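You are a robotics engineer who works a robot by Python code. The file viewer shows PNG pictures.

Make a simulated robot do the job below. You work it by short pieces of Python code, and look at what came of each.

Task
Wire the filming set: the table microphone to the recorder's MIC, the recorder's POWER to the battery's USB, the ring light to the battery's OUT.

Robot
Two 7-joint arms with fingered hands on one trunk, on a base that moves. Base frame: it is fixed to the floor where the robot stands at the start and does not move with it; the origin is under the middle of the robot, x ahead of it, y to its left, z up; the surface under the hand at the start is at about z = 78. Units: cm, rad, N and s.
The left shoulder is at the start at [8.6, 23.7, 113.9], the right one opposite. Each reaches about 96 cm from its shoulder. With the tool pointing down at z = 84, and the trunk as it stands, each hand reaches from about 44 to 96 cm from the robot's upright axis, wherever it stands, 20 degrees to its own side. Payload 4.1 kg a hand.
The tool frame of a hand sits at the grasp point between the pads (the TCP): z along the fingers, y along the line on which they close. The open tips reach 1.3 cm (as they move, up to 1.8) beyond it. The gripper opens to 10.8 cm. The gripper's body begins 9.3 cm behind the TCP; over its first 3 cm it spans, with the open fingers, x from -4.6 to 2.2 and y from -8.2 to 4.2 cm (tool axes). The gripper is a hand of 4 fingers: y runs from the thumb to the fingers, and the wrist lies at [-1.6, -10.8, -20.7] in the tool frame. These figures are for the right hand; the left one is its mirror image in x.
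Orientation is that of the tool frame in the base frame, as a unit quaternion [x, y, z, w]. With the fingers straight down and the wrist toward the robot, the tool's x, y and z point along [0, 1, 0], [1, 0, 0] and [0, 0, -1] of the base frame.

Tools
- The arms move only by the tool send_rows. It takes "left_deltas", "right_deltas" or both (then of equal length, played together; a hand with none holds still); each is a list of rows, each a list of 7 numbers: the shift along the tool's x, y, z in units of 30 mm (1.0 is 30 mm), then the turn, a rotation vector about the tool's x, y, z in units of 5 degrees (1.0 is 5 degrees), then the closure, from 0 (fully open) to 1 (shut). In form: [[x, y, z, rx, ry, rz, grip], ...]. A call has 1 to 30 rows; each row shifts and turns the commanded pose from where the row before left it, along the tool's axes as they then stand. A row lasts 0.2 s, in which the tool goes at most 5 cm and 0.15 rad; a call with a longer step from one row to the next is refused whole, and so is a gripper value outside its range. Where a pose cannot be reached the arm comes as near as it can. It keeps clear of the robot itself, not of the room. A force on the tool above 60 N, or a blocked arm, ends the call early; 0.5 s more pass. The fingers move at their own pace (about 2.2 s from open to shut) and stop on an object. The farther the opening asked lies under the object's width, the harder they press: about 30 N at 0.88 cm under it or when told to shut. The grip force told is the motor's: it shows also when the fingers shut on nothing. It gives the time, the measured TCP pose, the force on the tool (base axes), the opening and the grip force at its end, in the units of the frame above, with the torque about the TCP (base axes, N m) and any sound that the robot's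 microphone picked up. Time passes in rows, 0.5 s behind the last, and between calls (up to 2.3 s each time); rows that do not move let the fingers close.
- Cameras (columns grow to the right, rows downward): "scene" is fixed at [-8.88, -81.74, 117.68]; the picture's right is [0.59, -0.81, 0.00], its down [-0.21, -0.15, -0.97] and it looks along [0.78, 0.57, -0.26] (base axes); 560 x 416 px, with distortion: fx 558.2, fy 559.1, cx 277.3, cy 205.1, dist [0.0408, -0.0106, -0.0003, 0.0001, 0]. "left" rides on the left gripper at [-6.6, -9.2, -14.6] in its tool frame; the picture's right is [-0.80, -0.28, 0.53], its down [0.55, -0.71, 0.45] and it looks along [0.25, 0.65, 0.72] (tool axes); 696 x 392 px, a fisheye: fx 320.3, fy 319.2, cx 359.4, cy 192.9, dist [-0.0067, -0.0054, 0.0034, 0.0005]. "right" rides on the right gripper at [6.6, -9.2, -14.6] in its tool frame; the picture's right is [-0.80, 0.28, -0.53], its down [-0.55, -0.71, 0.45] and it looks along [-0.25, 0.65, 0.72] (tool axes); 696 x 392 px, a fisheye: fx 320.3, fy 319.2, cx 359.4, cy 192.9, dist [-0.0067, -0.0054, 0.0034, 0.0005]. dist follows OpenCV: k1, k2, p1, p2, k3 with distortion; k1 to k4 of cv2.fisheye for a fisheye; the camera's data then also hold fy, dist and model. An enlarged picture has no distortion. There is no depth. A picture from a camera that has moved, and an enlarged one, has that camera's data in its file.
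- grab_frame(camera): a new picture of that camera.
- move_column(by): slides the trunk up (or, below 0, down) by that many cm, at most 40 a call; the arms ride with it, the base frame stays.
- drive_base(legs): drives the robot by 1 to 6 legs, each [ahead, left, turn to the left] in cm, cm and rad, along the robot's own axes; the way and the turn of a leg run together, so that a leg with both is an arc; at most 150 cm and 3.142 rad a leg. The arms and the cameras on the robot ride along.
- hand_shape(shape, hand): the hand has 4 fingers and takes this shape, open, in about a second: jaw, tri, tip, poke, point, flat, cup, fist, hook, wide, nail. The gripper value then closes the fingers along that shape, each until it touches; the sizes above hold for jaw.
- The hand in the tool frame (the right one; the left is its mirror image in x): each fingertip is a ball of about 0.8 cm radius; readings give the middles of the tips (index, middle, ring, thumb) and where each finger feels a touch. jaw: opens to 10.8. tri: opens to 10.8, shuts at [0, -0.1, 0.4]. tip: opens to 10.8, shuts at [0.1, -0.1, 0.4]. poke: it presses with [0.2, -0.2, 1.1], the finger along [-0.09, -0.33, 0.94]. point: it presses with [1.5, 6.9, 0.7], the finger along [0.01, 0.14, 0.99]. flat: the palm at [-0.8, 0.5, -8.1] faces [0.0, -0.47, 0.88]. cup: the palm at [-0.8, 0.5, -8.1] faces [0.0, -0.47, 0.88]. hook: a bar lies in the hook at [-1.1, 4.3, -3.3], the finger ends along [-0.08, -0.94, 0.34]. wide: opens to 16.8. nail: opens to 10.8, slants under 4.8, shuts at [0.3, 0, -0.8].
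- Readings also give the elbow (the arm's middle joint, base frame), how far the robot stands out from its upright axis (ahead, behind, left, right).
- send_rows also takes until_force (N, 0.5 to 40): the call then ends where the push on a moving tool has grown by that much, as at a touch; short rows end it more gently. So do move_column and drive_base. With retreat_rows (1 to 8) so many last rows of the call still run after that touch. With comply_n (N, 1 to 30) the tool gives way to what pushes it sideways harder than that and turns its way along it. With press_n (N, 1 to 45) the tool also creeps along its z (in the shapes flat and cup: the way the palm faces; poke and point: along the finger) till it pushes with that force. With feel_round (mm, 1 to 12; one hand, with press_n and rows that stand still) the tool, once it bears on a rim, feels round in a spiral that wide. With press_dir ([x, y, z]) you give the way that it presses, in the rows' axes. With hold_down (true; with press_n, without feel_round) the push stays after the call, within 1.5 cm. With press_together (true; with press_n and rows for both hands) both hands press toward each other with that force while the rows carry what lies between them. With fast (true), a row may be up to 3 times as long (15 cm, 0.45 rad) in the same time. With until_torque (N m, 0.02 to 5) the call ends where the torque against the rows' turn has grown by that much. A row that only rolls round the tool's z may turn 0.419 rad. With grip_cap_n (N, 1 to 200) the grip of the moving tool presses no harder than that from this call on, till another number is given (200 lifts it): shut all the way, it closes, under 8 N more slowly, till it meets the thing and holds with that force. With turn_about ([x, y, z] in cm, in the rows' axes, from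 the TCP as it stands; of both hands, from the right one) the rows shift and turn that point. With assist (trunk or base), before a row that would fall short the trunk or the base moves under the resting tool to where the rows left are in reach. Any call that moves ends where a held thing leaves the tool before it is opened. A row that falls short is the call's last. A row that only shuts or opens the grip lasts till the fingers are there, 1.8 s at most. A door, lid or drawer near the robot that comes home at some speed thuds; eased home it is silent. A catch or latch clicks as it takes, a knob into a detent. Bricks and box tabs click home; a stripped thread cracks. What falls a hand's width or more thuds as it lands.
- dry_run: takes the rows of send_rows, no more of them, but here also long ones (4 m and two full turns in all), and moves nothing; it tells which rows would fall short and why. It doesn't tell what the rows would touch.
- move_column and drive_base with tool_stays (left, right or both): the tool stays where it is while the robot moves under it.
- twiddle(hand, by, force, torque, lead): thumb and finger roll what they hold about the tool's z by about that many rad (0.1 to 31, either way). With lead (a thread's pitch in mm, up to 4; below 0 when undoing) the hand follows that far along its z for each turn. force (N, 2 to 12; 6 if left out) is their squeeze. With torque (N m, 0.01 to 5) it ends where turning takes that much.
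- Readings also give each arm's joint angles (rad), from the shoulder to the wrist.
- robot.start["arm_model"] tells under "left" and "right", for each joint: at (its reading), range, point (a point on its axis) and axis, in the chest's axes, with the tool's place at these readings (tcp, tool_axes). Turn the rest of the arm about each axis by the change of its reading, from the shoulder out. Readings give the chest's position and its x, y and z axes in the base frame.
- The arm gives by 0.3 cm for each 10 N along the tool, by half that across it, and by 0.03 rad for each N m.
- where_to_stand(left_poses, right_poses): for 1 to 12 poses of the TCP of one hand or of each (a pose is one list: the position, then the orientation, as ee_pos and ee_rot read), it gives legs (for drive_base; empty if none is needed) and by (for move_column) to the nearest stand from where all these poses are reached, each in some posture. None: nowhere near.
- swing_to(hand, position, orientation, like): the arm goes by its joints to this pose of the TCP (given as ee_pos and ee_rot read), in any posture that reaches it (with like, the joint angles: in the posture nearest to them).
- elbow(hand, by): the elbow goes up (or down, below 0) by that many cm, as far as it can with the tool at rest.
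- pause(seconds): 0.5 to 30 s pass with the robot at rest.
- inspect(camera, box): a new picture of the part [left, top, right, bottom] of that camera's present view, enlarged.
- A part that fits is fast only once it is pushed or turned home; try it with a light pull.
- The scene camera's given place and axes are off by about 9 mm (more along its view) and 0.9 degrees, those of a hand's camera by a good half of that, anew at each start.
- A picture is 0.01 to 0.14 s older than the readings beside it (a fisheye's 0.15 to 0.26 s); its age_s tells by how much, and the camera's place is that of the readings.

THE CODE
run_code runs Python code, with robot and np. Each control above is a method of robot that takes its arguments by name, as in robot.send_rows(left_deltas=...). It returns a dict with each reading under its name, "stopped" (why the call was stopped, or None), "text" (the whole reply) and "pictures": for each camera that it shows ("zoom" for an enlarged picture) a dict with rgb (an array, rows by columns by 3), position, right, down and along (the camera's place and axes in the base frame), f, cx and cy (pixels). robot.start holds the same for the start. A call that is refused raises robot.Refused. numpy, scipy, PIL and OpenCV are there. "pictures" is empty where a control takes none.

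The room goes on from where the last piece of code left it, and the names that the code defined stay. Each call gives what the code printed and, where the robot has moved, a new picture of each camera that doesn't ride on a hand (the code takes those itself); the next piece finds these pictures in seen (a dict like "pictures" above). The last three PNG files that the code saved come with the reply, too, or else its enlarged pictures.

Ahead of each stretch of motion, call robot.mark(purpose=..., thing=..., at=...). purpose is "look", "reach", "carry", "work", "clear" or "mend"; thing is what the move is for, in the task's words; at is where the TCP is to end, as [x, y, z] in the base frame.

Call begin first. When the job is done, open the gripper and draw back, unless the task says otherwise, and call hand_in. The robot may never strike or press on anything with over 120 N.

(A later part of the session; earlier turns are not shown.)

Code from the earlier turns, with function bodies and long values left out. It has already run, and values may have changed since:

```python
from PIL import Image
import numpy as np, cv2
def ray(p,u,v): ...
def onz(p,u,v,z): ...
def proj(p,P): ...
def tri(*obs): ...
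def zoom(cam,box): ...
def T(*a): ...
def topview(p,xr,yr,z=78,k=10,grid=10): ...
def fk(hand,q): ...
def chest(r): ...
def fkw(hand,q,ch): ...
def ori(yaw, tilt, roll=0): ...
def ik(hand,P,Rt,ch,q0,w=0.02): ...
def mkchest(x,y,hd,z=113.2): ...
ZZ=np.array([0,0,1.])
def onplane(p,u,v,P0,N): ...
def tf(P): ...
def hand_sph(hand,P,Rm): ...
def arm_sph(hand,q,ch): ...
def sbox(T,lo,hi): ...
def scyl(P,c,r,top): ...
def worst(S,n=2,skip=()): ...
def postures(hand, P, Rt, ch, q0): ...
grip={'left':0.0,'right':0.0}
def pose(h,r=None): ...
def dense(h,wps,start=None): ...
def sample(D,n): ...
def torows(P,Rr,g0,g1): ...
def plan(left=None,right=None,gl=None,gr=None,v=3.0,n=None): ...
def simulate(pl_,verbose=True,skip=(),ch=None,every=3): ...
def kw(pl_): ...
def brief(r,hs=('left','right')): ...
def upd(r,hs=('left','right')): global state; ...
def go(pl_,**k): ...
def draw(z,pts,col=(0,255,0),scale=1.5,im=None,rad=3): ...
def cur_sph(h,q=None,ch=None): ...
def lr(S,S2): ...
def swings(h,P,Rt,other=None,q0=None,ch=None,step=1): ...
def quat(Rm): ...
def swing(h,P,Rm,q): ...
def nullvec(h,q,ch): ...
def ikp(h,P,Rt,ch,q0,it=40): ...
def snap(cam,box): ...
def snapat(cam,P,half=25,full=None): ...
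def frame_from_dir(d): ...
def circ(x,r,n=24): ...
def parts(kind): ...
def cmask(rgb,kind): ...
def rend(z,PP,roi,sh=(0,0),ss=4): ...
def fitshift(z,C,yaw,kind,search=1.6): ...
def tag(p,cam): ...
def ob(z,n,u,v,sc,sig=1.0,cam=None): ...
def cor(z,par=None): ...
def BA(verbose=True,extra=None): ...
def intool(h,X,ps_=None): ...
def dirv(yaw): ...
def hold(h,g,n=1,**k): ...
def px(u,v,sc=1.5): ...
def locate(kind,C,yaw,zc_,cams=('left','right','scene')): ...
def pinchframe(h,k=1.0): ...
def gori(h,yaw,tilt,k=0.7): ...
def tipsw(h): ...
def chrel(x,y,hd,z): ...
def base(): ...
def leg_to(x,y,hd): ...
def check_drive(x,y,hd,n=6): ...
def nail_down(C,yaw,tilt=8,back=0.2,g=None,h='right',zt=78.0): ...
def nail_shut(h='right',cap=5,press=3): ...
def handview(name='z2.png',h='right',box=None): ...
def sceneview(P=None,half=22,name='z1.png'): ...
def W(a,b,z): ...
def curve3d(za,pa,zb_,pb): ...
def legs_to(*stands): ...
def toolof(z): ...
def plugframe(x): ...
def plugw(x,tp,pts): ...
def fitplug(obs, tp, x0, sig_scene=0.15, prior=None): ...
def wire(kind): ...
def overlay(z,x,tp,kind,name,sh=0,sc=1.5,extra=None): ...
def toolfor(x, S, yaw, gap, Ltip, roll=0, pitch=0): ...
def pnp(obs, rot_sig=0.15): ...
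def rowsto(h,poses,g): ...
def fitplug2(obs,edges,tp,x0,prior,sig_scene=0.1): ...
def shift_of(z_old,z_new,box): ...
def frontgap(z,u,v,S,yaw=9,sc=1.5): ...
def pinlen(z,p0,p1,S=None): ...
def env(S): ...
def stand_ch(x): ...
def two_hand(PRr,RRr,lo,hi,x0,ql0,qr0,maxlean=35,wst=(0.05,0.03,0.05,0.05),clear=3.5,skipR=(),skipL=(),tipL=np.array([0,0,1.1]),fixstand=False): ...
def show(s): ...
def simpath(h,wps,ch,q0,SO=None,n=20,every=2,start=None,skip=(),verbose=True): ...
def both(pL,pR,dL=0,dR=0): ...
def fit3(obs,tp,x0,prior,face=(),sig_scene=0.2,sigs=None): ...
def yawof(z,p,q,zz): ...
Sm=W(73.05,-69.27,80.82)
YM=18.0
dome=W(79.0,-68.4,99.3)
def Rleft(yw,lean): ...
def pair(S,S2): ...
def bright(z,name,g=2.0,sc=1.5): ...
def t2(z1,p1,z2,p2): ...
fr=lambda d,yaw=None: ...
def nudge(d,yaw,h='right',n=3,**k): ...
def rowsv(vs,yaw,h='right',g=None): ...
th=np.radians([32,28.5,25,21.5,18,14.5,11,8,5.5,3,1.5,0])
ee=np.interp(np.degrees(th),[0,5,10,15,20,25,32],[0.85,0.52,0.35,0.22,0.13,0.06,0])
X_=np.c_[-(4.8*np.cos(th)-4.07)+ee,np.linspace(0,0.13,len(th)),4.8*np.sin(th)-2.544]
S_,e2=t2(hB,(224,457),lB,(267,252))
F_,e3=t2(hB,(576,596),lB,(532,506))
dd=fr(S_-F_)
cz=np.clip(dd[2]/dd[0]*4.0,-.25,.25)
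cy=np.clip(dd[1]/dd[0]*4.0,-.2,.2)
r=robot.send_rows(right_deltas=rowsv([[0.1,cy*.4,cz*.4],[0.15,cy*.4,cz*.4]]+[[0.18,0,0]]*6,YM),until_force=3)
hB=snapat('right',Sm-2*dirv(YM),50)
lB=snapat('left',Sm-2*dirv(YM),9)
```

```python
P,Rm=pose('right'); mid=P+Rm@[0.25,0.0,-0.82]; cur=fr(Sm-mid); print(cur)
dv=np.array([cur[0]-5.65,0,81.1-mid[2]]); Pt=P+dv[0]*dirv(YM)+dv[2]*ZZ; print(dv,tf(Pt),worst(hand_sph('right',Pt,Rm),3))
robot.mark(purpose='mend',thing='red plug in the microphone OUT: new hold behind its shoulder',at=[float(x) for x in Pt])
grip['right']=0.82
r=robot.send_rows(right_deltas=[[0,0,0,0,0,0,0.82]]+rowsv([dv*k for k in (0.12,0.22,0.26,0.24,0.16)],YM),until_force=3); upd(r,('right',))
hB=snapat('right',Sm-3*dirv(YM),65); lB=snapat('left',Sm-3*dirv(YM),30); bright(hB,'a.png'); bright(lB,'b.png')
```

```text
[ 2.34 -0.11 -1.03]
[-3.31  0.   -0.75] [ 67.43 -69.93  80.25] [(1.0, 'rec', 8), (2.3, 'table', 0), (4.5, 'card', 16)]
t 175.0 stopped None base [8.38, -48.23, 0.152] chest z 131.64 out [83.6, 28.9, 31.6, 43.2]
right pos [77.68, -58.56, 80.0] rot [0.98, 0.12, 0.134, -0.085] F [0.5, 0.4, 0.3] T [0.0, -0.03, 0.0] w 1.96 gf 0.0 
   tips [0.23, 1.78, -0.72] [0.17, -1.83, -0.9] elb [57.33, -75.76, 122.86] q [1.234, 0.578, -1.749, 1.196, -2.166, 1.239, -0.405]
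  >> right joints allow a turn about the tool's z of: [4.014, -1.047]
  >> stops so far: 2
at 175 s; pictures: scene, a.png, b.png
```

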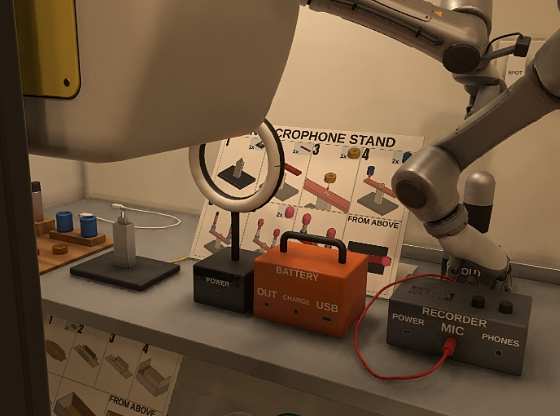

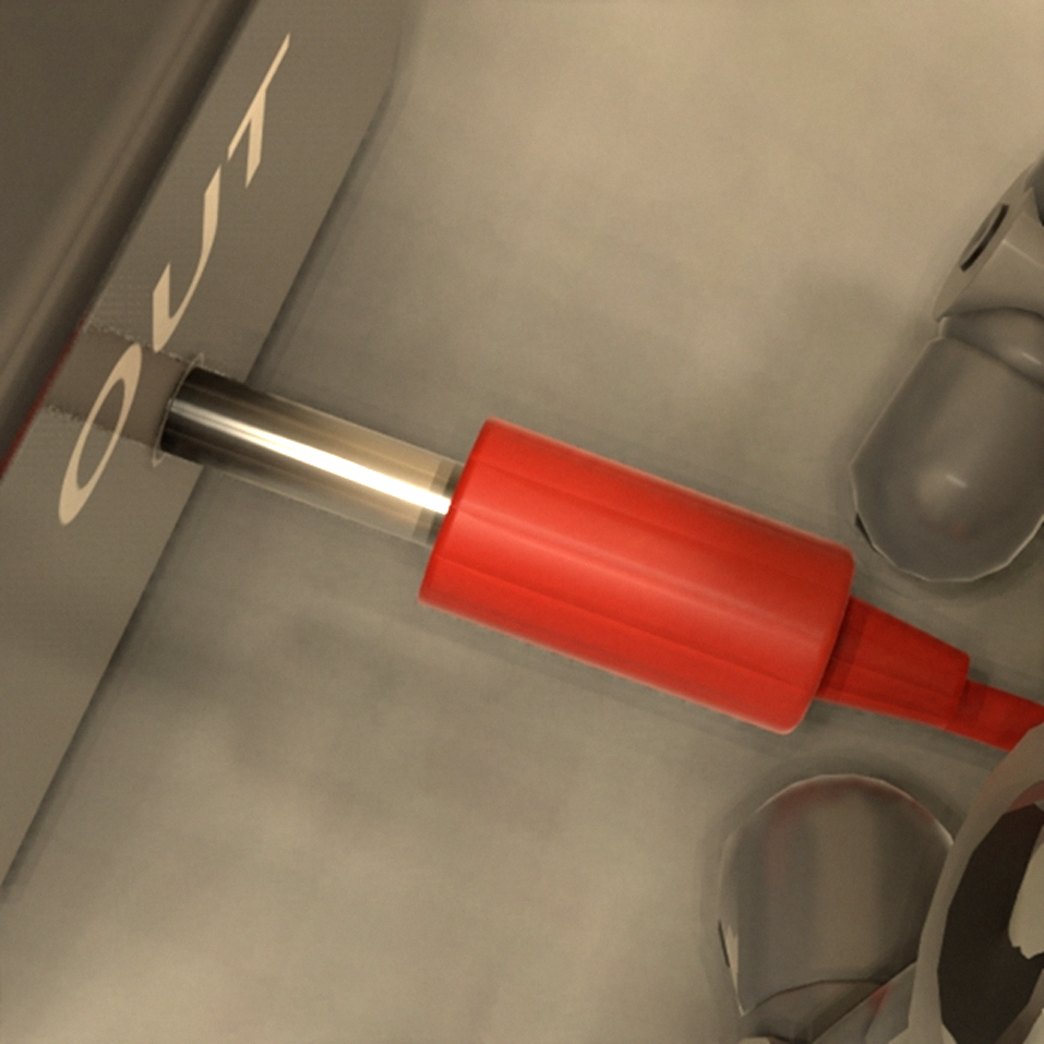

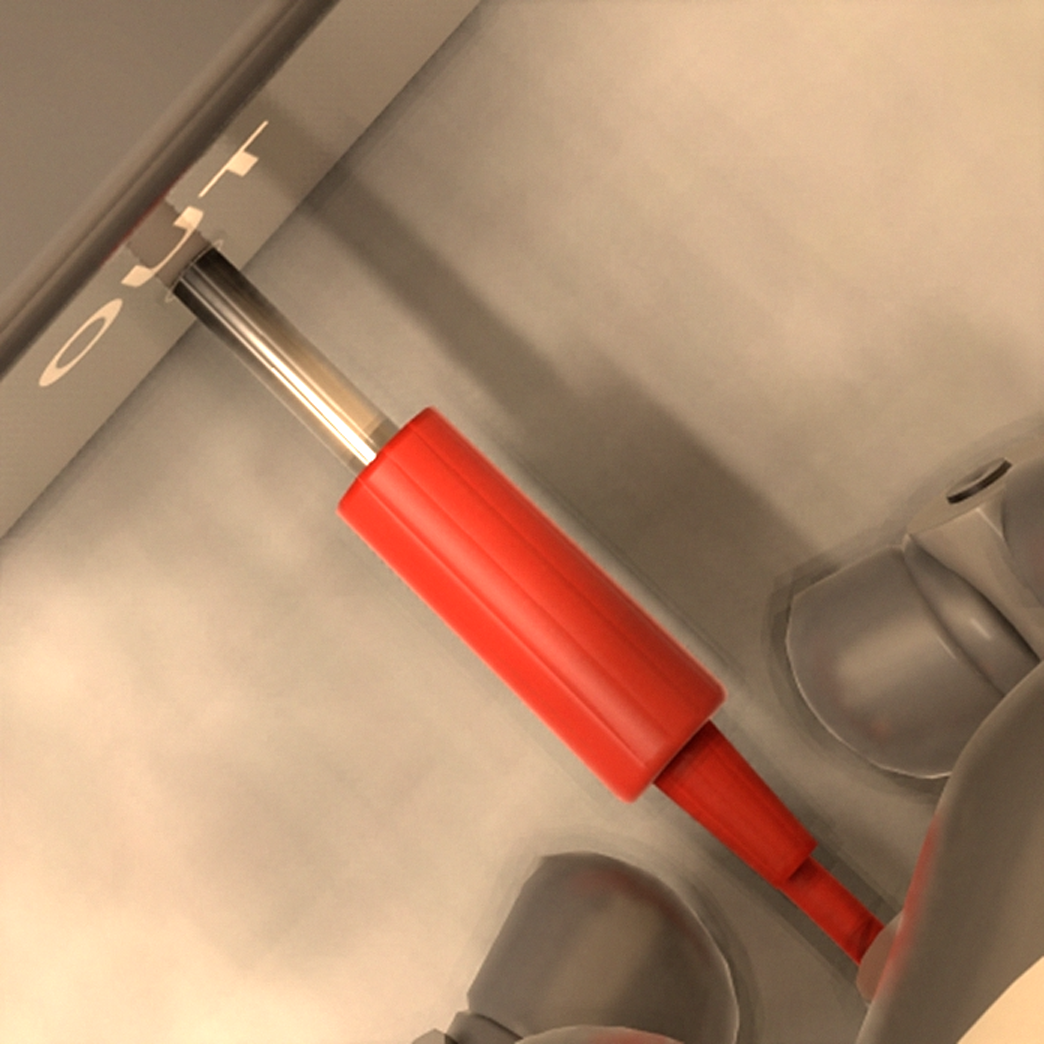

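```python
S_,e2=t2(hB,(179,409),lB,(194,268)); R1,e3=t2(hB,(822,642),lB,(677,745)); R2_,e4=t2(hB,(958,690),lB,(797,866)); print(fr(S_-R1),fr(S_-R2_),e2,e3,e4, tf(S_))
tp=toolof(hB); print('relief mid in tool (tri)',tp[1].T@((R1+R2_)/2-tp[0]))
X=onplane(cor(hB),*px(890,666),tp[0],tp[1][:,1]); print('on y=0',tp[1].T@(X-tp[0]))
# left finger vs dome
lD=snapat('left',dome,60); Image.fromarray(draw(cor(lD),np.r_[[dome,dome-[0,0,2.5]],tipsw('left')[:1]])).save('a.png')
zD=snapat('scene',dome+[0,0,1],25); Image.fromarray(draw(cor(zD),np.r_[[dome,dome-[0,0,2.5]],tipsw('left')[:1]])).save('b.png')
print(tf(tipsw('left')[0]))
```

```text
[ 4.81 -0.01 -0.13] [ 5.83 -0.03 -0.2 ] 0.04 0.03 0.03 [ 72.93 -69.25  81.01]
relief mid in tool (tri) [ 0.42 -0.02 -0.99]
on y=0 [ 0.37 -0.   -0.96]
[ 79.36 -68.61 103.71]
at 175 s; pictures: a.png, b.png
```

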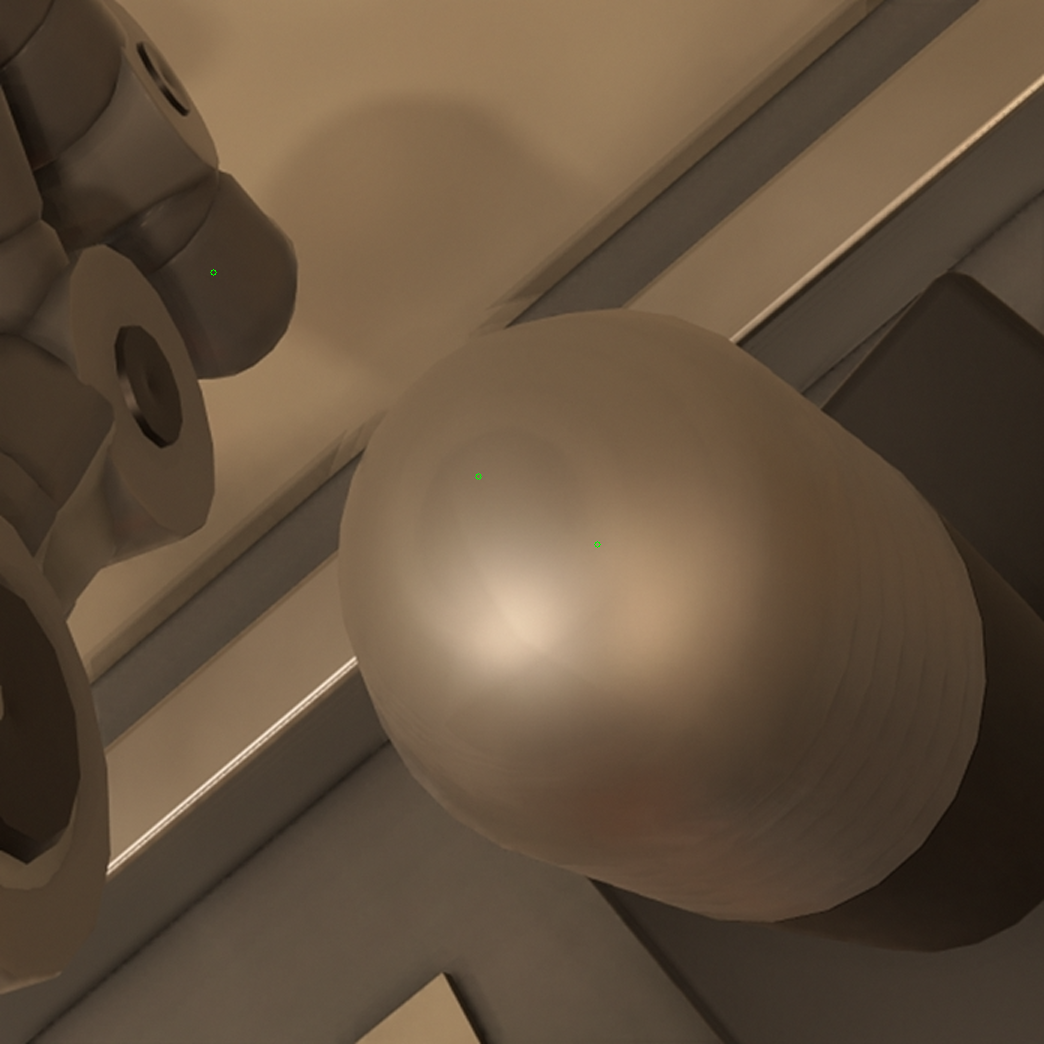

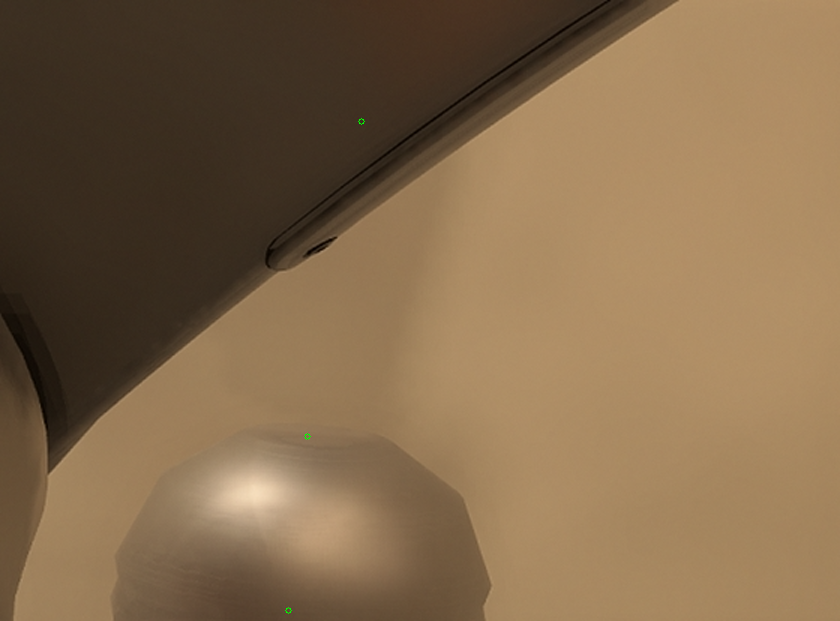

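```python
P,Rm=pose('left'); Pt=P+W(-0.35,0.25,-4.2)
robot.mark(purpose='reach',thing='microphone (hold it down)',at=[float(x) for x in Pt])
go(plan(left=[(P+W(-0.35,0.25,-2.2),Rm),(Pt,Rm)],gl=0.,n=12),until_force=3)
dn=[float(x) for x in pose('left')[1].T@[0,0,-1.]]
robot.mark(purpose='work',thing='microphone (hold it down)',at=[float(x) for x in pose('left')[0]])
r=robot.send_rows(left_deltas=[[0,0,0,0,0,0,0.]]*7,press_n=15,press_dir=dn,hold_down=True,comply_n=1); upd(r,('left',))
r=robot.send_rows(right_deltas=[[0,0,0,0,0,0,1.0]],grip_cap_n=8); grip['right']=1.; upd(r)
hB=snapat('right',Sm-3*dirv(YM),65); lB=snapat('left',Sm-3*dirv(YM),30); bright(hB,'a.png'); bright(lB,'b.png')
```

```text
t 177.6 stopped stopped in row 11 (left hand): the force on the tool changed by as much as was asked; the commanded pose now lies on the row's line, as far along as the tool got base [8.38, -48.23, 0.152] chest z 131.58 out [83.2, 28.9, 31.7, 43.2]
left pos [88.62, -54.88, 100.63] rot [0.713, 0.701, 0.012, 0.012] F [0.6, -0.2, -0.2] T [0.03, -0.01, -0.01] w 0.05 gf 0.1 
   tips [-0.34, -0.13, 0.35] [-0.65, -0.43, -4.42] elb [51.09, -31.08, 129.06] q [1.571, 0.012, -1.728, 0.853, 1.084, -0.873, 1.321]
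  >> left joints allow a turn about the tool's z of: [0.524, -0.349]
  >> stops so far: 2
  >> stopped in row 11 (left hand): the force on the tool changed by as much as was asked; the commanded pose now lies on the row's line, as far along as the tool got
  err left [ 0.   -0.02  0.86] [-0.08  0.08 -0.  ]
t 179.5 stopped None base [8.38, -48.23, 0.152] chest z 131.6 out [83.3, 28.9, 31.8, 43.1]
left pos [88.79, -54.91, 100.58] rot [0.713, 0.701, 0.014, 0.015] F [0.5, -0.6, 14.5] T [-0.06, -0.04, -0.05] w 0.05 gf 0.1 
   tips [-0.34, -0.13, 0.35] [-0.65, -0.43, -4.42] elb [50.93, -31.74, 128.93] q [1.562, 0.002, -1.724, 0.826, 1.08, -0.86, 1.311]
  >> left_mean force: [1.06, -0.48, 13.0]
  >> left_touch: [[-0.55, 0.13, 1.13], -, -, -]
  >> right_mean force: [0.29, 0.0, -0.18]
  >> left joints allow a turn about the tool's z of: [0.524, -0.175]
  >> stops so far: 2
t 181.8 stopped None base [8.37, -48.23, 0.152] chest z 131.77 out [83.2, 28.9, 31.8, 43.0]
left pos [88.72, -54.87, 100.62] rot [0.713, 0.701, 0.015, 0.018] F [-3.1, 0.5, 14.3] T [-0.07, -0.02, -0.02] w 0.05 gf 0.1 
   tips [-0.34, -0.13, 0.35] [-0.63, -0.3, -4.45] elb [50.7, -31.46, 128.55] q [1.56, 0.002, -1.726, 0.831, 1.073, -0.859, 1.316]
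right pos [77.63, -58.56, 80.09] rot [0.98, 0.121, 0.134, -0.084] F [-1.7, -0.7, -0.3] T [-0.01, 0.0, -0.03] w 0.08 gf 8.0 
   tips [0.44, 0.83, -0.65] [0.2, -0.82, -0.91] elb [57.5, -75.16, 122.93] q [1.23, 0.574, -1.747, 1.183, -2.162, 1.236, -0.414]
  >> left_mean force: [-1.96, 0.06, 14.86]
  >> left_touch: [[-0.5, 0.34, 1.05], -, -, -]
  >> right_mean force: [-0.65, -0.12, -0.05]
  >> right_touch: [[0.52, 0.43, -0.92], -, -, [0.43, -0.18, -0.99]]
  >> right joints allow a turn about the tool's z of: [0.524, -1.047]
  >> stops so far: 2
at 182 s; pictures: scene, a.png, b.png
```

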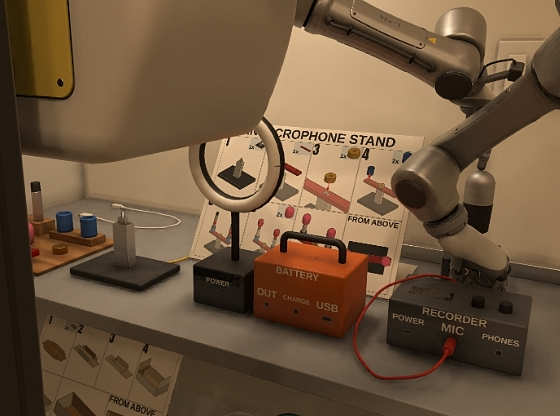

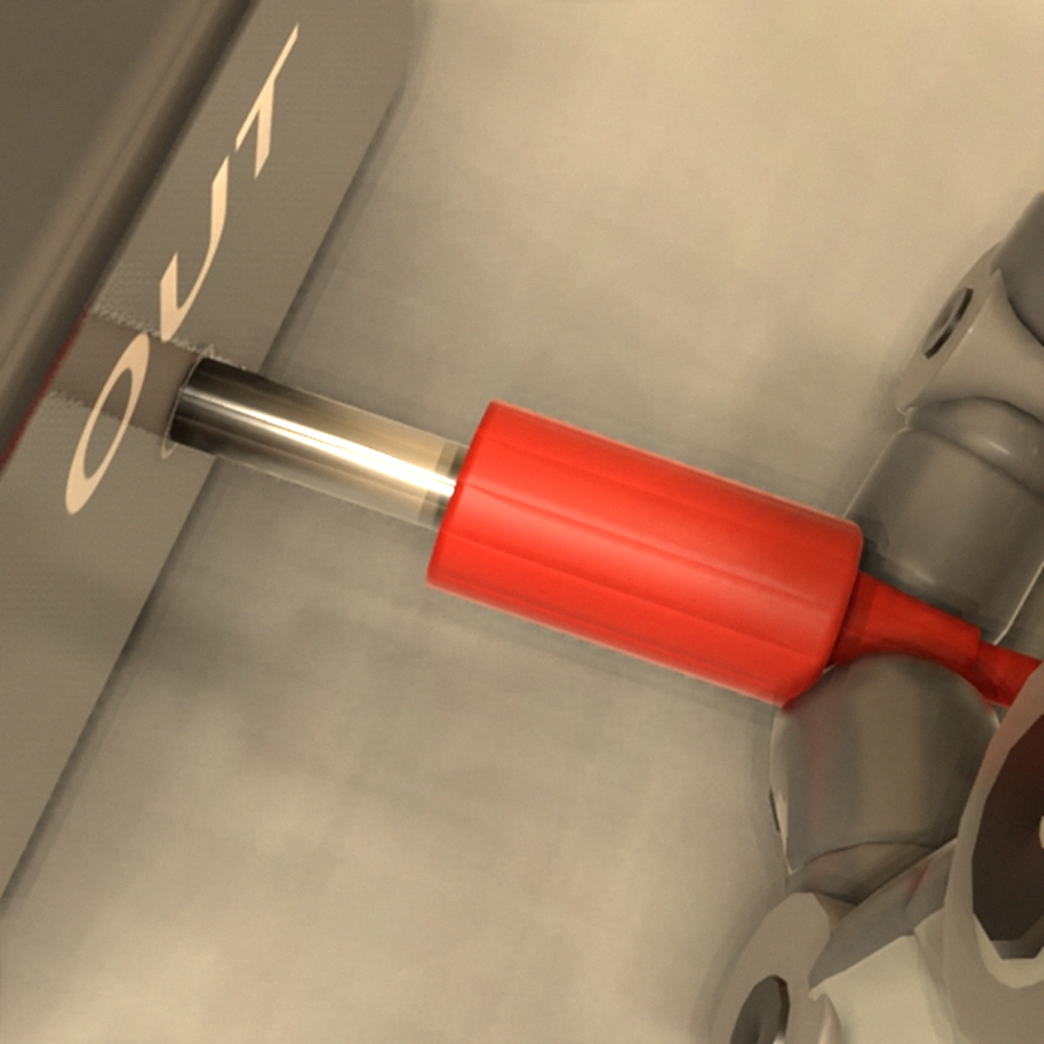

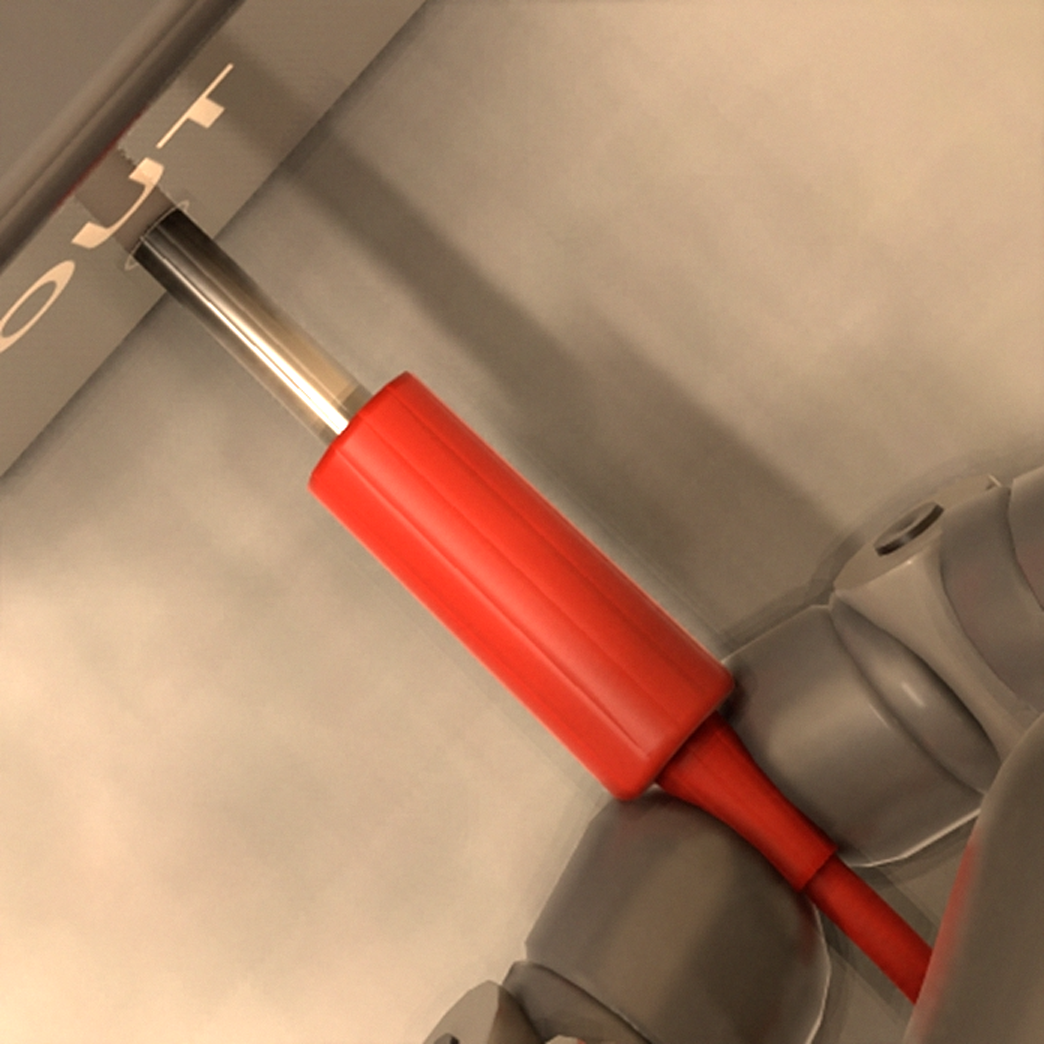

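```python
S_,e2=t2(hB,(187,402),lB,(157,234)); R1,e3=t2(hB,(826,614),lB,(680,738)); dd=fr(S_-R1); print(dd,e2,e3)
cy,cz=np.clip(dd[1:]*1.1,-.35,.35)
robot.mark(purpose='work',thing='red plug into the microphone OUT',at=[float(x) for x in pose('right')[0]+2.1*dirv(YM)])
r=robot.send_rows(right_deltas=rowsv([[0.02,cy*.5,cz*.5],[0.08,cy*.5,cz*.5]]+[[0.2,0,0]]*6,YM),until_force=5); upd(r)
hB=snapat('right',Sm-2*dirv(YM),55); lB=snapat('left',Sm-2*dirv(YM),30); bright(hB,'a.png'); bright(lB,'b.png')
```

```text
[ 4.69  0.08 -0.22] 0.02 0.01
t 184.0 stopped stopped in row 8 (right hand): the force on the tool changed by as much as was asked; the commanded pose now lies on the row's line, as far along as the tool got base [8.38, -48.23, 0.152] chest z 131.6 out [83.1, 28.9, 31.8, 42.3]
left pos [88.68, -54.88, 100.63] rot [0.713, 0.701, 0.015, 0.018] F [-5.7, 1.0, 15.5] T [-0.08, -0.03, -0.04] w 0.05 gf 0.1 
   tips [-0.12, 0.02, 0.37] [-0.63, -0.3, -4.45] elb [51.08, -31.39, 128.53] q [1.56, 0.002, -1.724, 0.827, 1.073, -0.859, 1.314]
right pos [78.51, -58.13, 79.88] rot [0.98, 0.121, 0.134, -0.085] F [-2.1, 0.3, 1.2] T [0.0, -0.05, -0.02] w 0.08 gf 8.0 
   tips [0.4, 0.86, -0.67] [0.2, -0.82, -0.91] elb [57.14, -74.72, 122.52] q [1.227, 0.555, -1.74, 1.134, -2.155, 1.222, -0.442]
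  >> left_touch: [[-0.56, 0.38, 1.08], -, -, -]
  >> right_touch: [[0.55, 0.31, -0.89], -, -, [0.46, -0.26, -1.02]]
  >> right joints allow a turn about the tool's z of: [0.349, -1.047]
  >> stops so far: 2
  >> stopped in row 8 (right hand): the force on the tool changed by as much as was asked; the commanded pose now lies on the row's line, as far along as the tool got
at 184 s; pictures: scene, a.png, b.png
```

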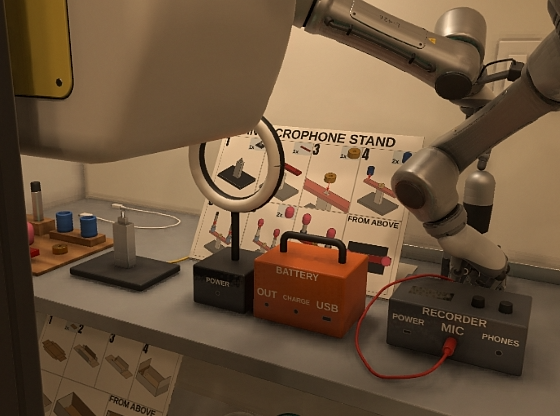

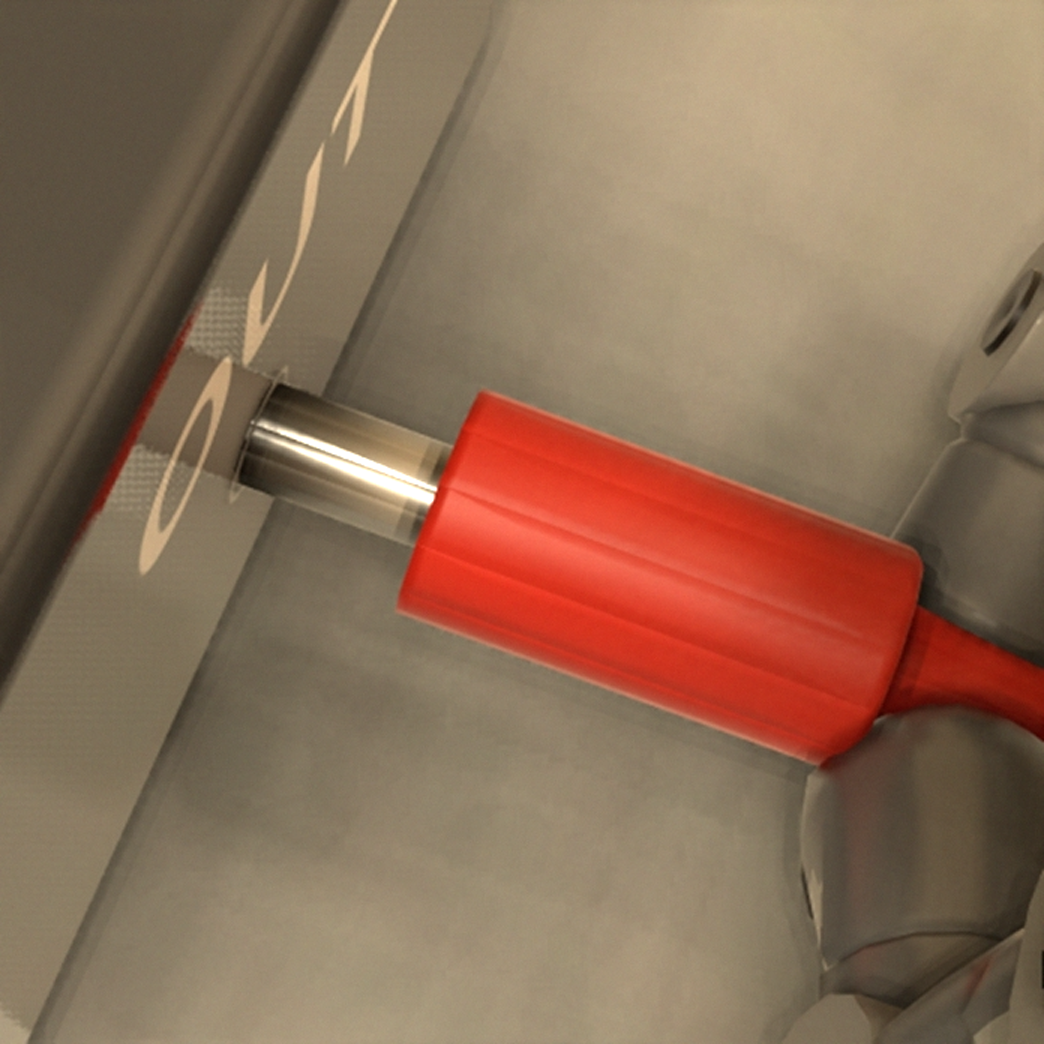

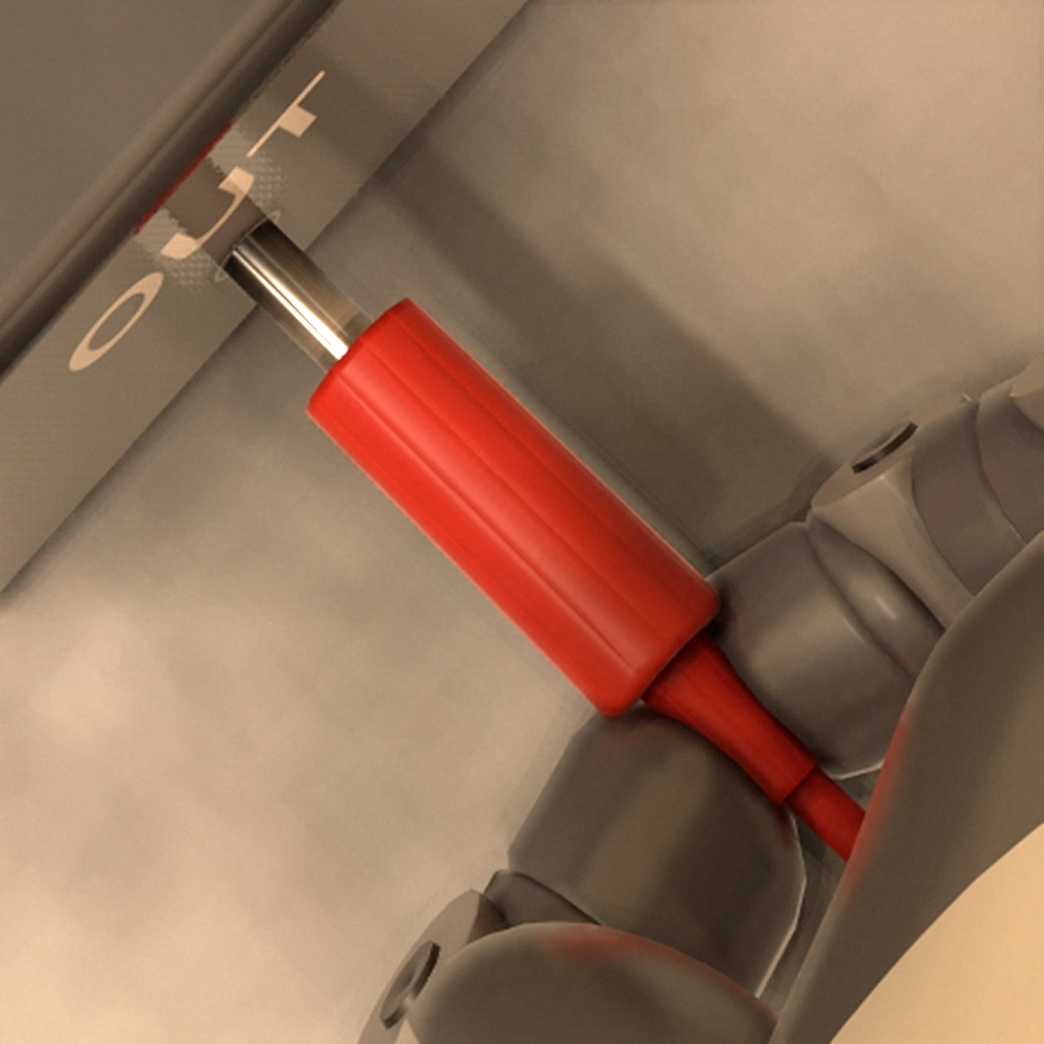

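```python
dn=[float(x) for x in pose('left')[1].T@[0,0,-1.]]
r=robot.send_rows(left_deltas=rowsv([[-0.1,0.02,0],[-0.08,0,0],[0,0,0],[0,0,0]],9,'left'),press_n=15,press_dir=dn,hold_down=True); upd(r,('left',))
if abs(r['left_contact_force'][0])<3.5:
    P,Rm=pose('right'); ax=Rm.T@dirv(YM)
    r=robot.send_rows(right_deltas=rowsv([[0,0,0.05]],YM)+[[0,0,0,0,0,0,1.0]]*8,press_n=18,press_dir=[float(x) for x in ax],comply_n=1.5); upd(r)
hB=snapat('right',Sm-2*dirv(YM),55); lB=snapat('left',Sm-2*dirv(YM),30); bright(hB,'a.png'); bright(lB,'b.png')
```

```text
t 185.0 stopped None base [8.38, -48.23, 0.152] chest z 131.61 out [83.0, 28.9, 31.8, 42.4]
left pos [88.46, -54.79, 100.69] rot [0.713, 0.701, 0.015, 0.018] F [-3.4, 1.2, 15.3] T [-0.1, -0.03, -0.05] w 0.05 gf 0.2 
   tips [-0.19, 0.14, 0.39] [-0.63, -0.3, -4.45] elb [51.15, -31.12, 128.79] q [1.562, 0.01, -1.724, 0.848, 1.065, -0.864, 1.33]
  >> left_mean force: [-3.81, 0.56, 15.58]
  >> left_touch: [[-0.43, 0.46, 1.25], -, -, -]
  >> right_mean force: [-1.66, -0.39, -0.22]
  >> right_touch: [[0.49, 0.39, -0.88], -, -, [0.37, -0.26, -1.1]]
  >> left joints allow a turn about the tool's z of: [0.524, -0.175]
  >> stops so far: 2
t 187.3 stopped None base [8.38, -48.23, 0.152] chest z 131.62 out [82.9, 28.9, 31.8, 41.7]
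left pos [88.4, -54.96, 100.6] rot [0.713, 0.701, 0.015, 0.019] F [-4.0, 0.1, 15.9] T [-0.06, -0.06, 0.01] w 0.05 gf 0.0 
   tips [-0.18, 0.23, 0.35] [-0.63, -0.3, -4.45] elb [51.12, -31.14, 128.96] q [1.56, 0.009, -1.724, 0.843, 1.065, -0.86, 1.326]
right pos [79.58, -57.87, 79.83] rot [0.98, 0.121, 0.134, -0.084] F [-10.1, -1.8, -0.3] T [-0.02, -0.07, -0.05] w 0.09 gf 7.7 
   tips [0.4, 0.86, -0.67] [0.2, -0.82, -0.91] elb [56.96, -74.03, 121.8] q [1.225, 0.538, -1.731, 1.086, -2.145, 1.213, -0.476]
  >> left_mean force: [-3.81, 0.69, 15.1]
  >> left_touch: [[-0.54, 0.73, 1.23], -, -, -]
  >> right_mean force: [-10.51, -2.44, 0.15]
  >> right_touch: [[0.66, 0.5, -0.85], -, -, [0.51, -0.3, -1.01]]
  >> right joints allow a turn about the tool's z of: [0.175, -1.047]
  >> stops so far: 2
at 187 s; pictures: scene, a.png, b.png
```

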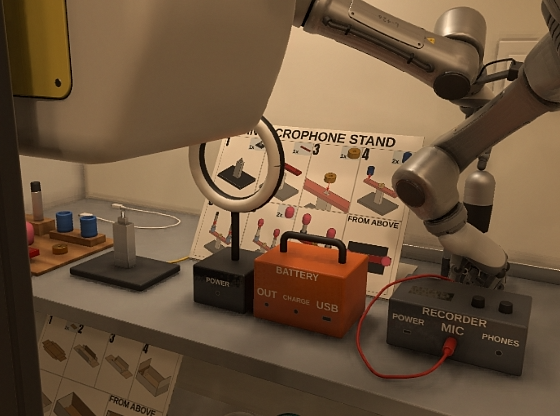

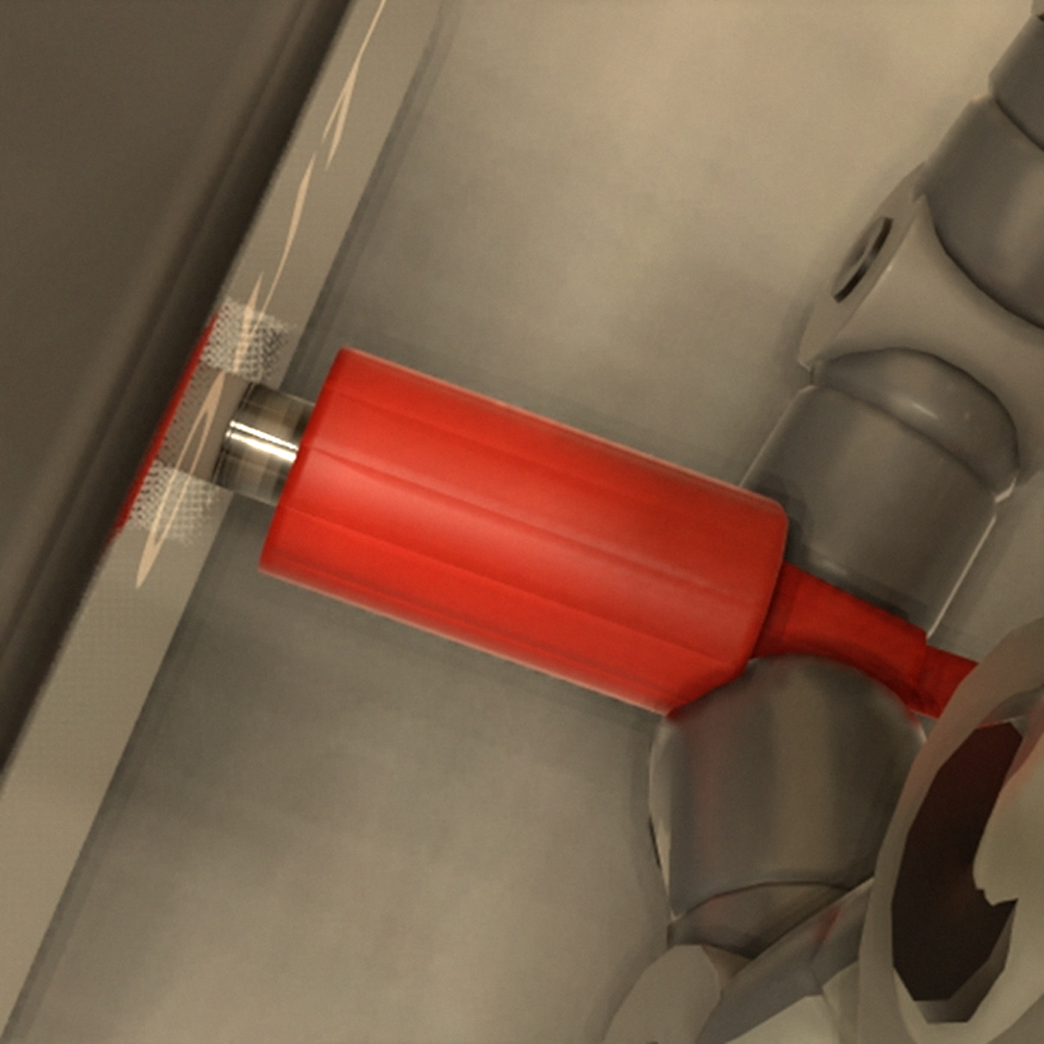

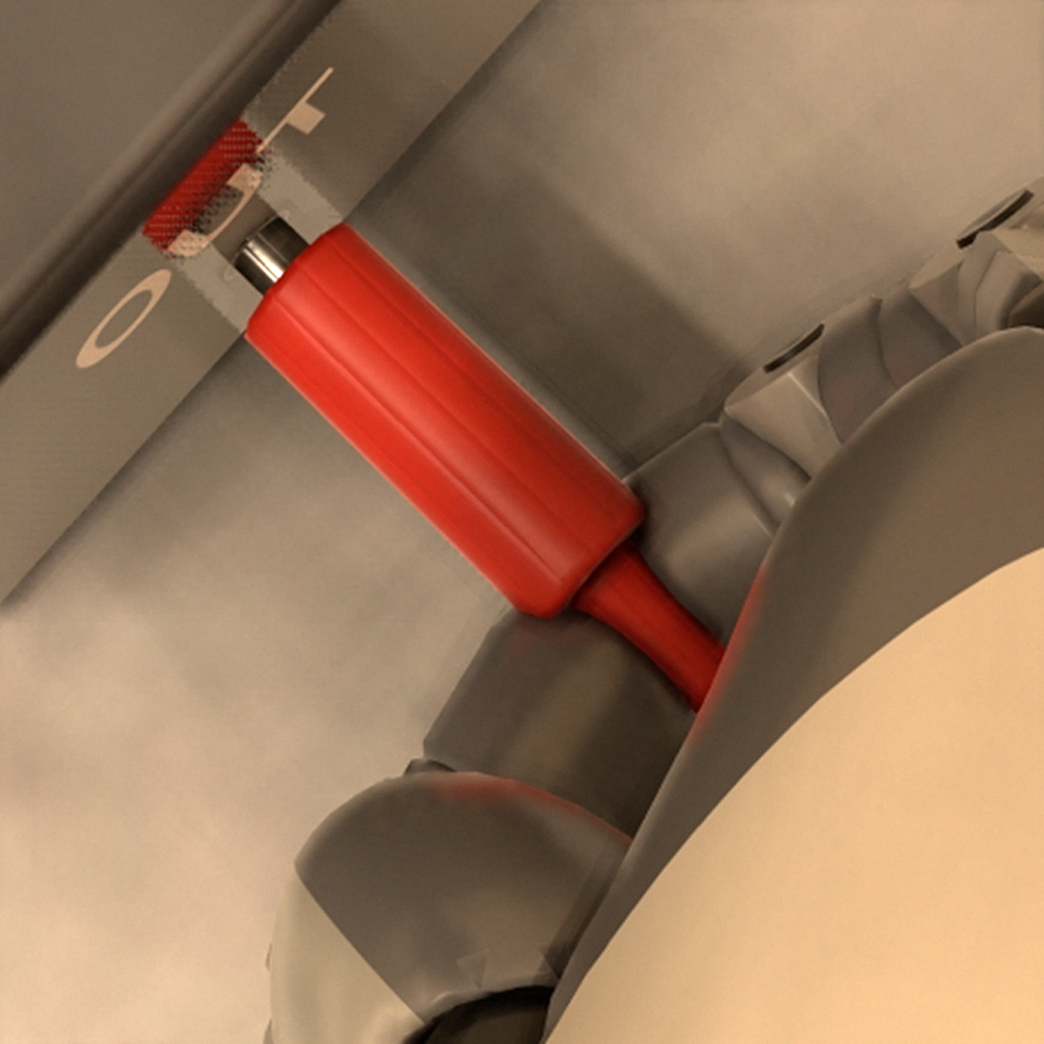

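```python
r=robot.send_rows(right_deltas=[[0,0,0,0,0,0,1.0]]*7,press_n=19,press_dir=[float(x) for x in ax],comply_n=1.5); upd(r)
hB=snapat('right',Sm-2*dirv(YM),55); lB=snapat('left',Sm-2*dirv(YM),30); bright(hB,'a.png'); bright(lB,'b.png')
```

```text
t 189.1 stopped None base [8.37, -48.23, 0.152] chest z 131.62 out [82.9, 28.9, 31.7, 41.3]
left pos [88.4, -54.96, 100.61] rot [0.714, 0.7, 0.017, 0.019] F [-2.7, 1.0, 14.9] T [-0.09, -0.08, 0.0] w 0.05 gf 0.0 
   tips [-0.21, 0.32, 0.42] [-0.63, -0.3, -4.45] elb [51.12, -31.07, 128.7] q [1.559, 0.009, -1.724, 0.841, 1.063, -0.86, 1.326]
right pos [79.98, -57.72, 79.86] rot [0.98, 0.12, 0.135, -0.085] F [-14.8, -4.9, -0.5] T [0.06, -0.15, -0.05] w 0.06 gf 8.1 
   tips [0.4, 0.86, -0.67] [0.2, -0.82, -0.91] elb [57.05, -73.9, 121.85] q [1.225, 0.525, -1.728, 1.054, -2.14, 1.208, -0.496]
  >> left_mean force: [-3.42, 0.49, 15.18]
  >> left_touch: [[-0.56, 0.83, 1.23], -, -, -]
  >> right_mean force: [-12.62, -2.78, -0.05]
  >> right_touch: [[0.63, 0.51, -0.8], -, -, [0.6, -0.3, -0.86]]
  >> right joints allow a turn about the tool's z of: [0.175, -1.047]
  >> heard: snap
  >> stops so far: 2
at 189 s; pictures: scene, a.png, b.png
```

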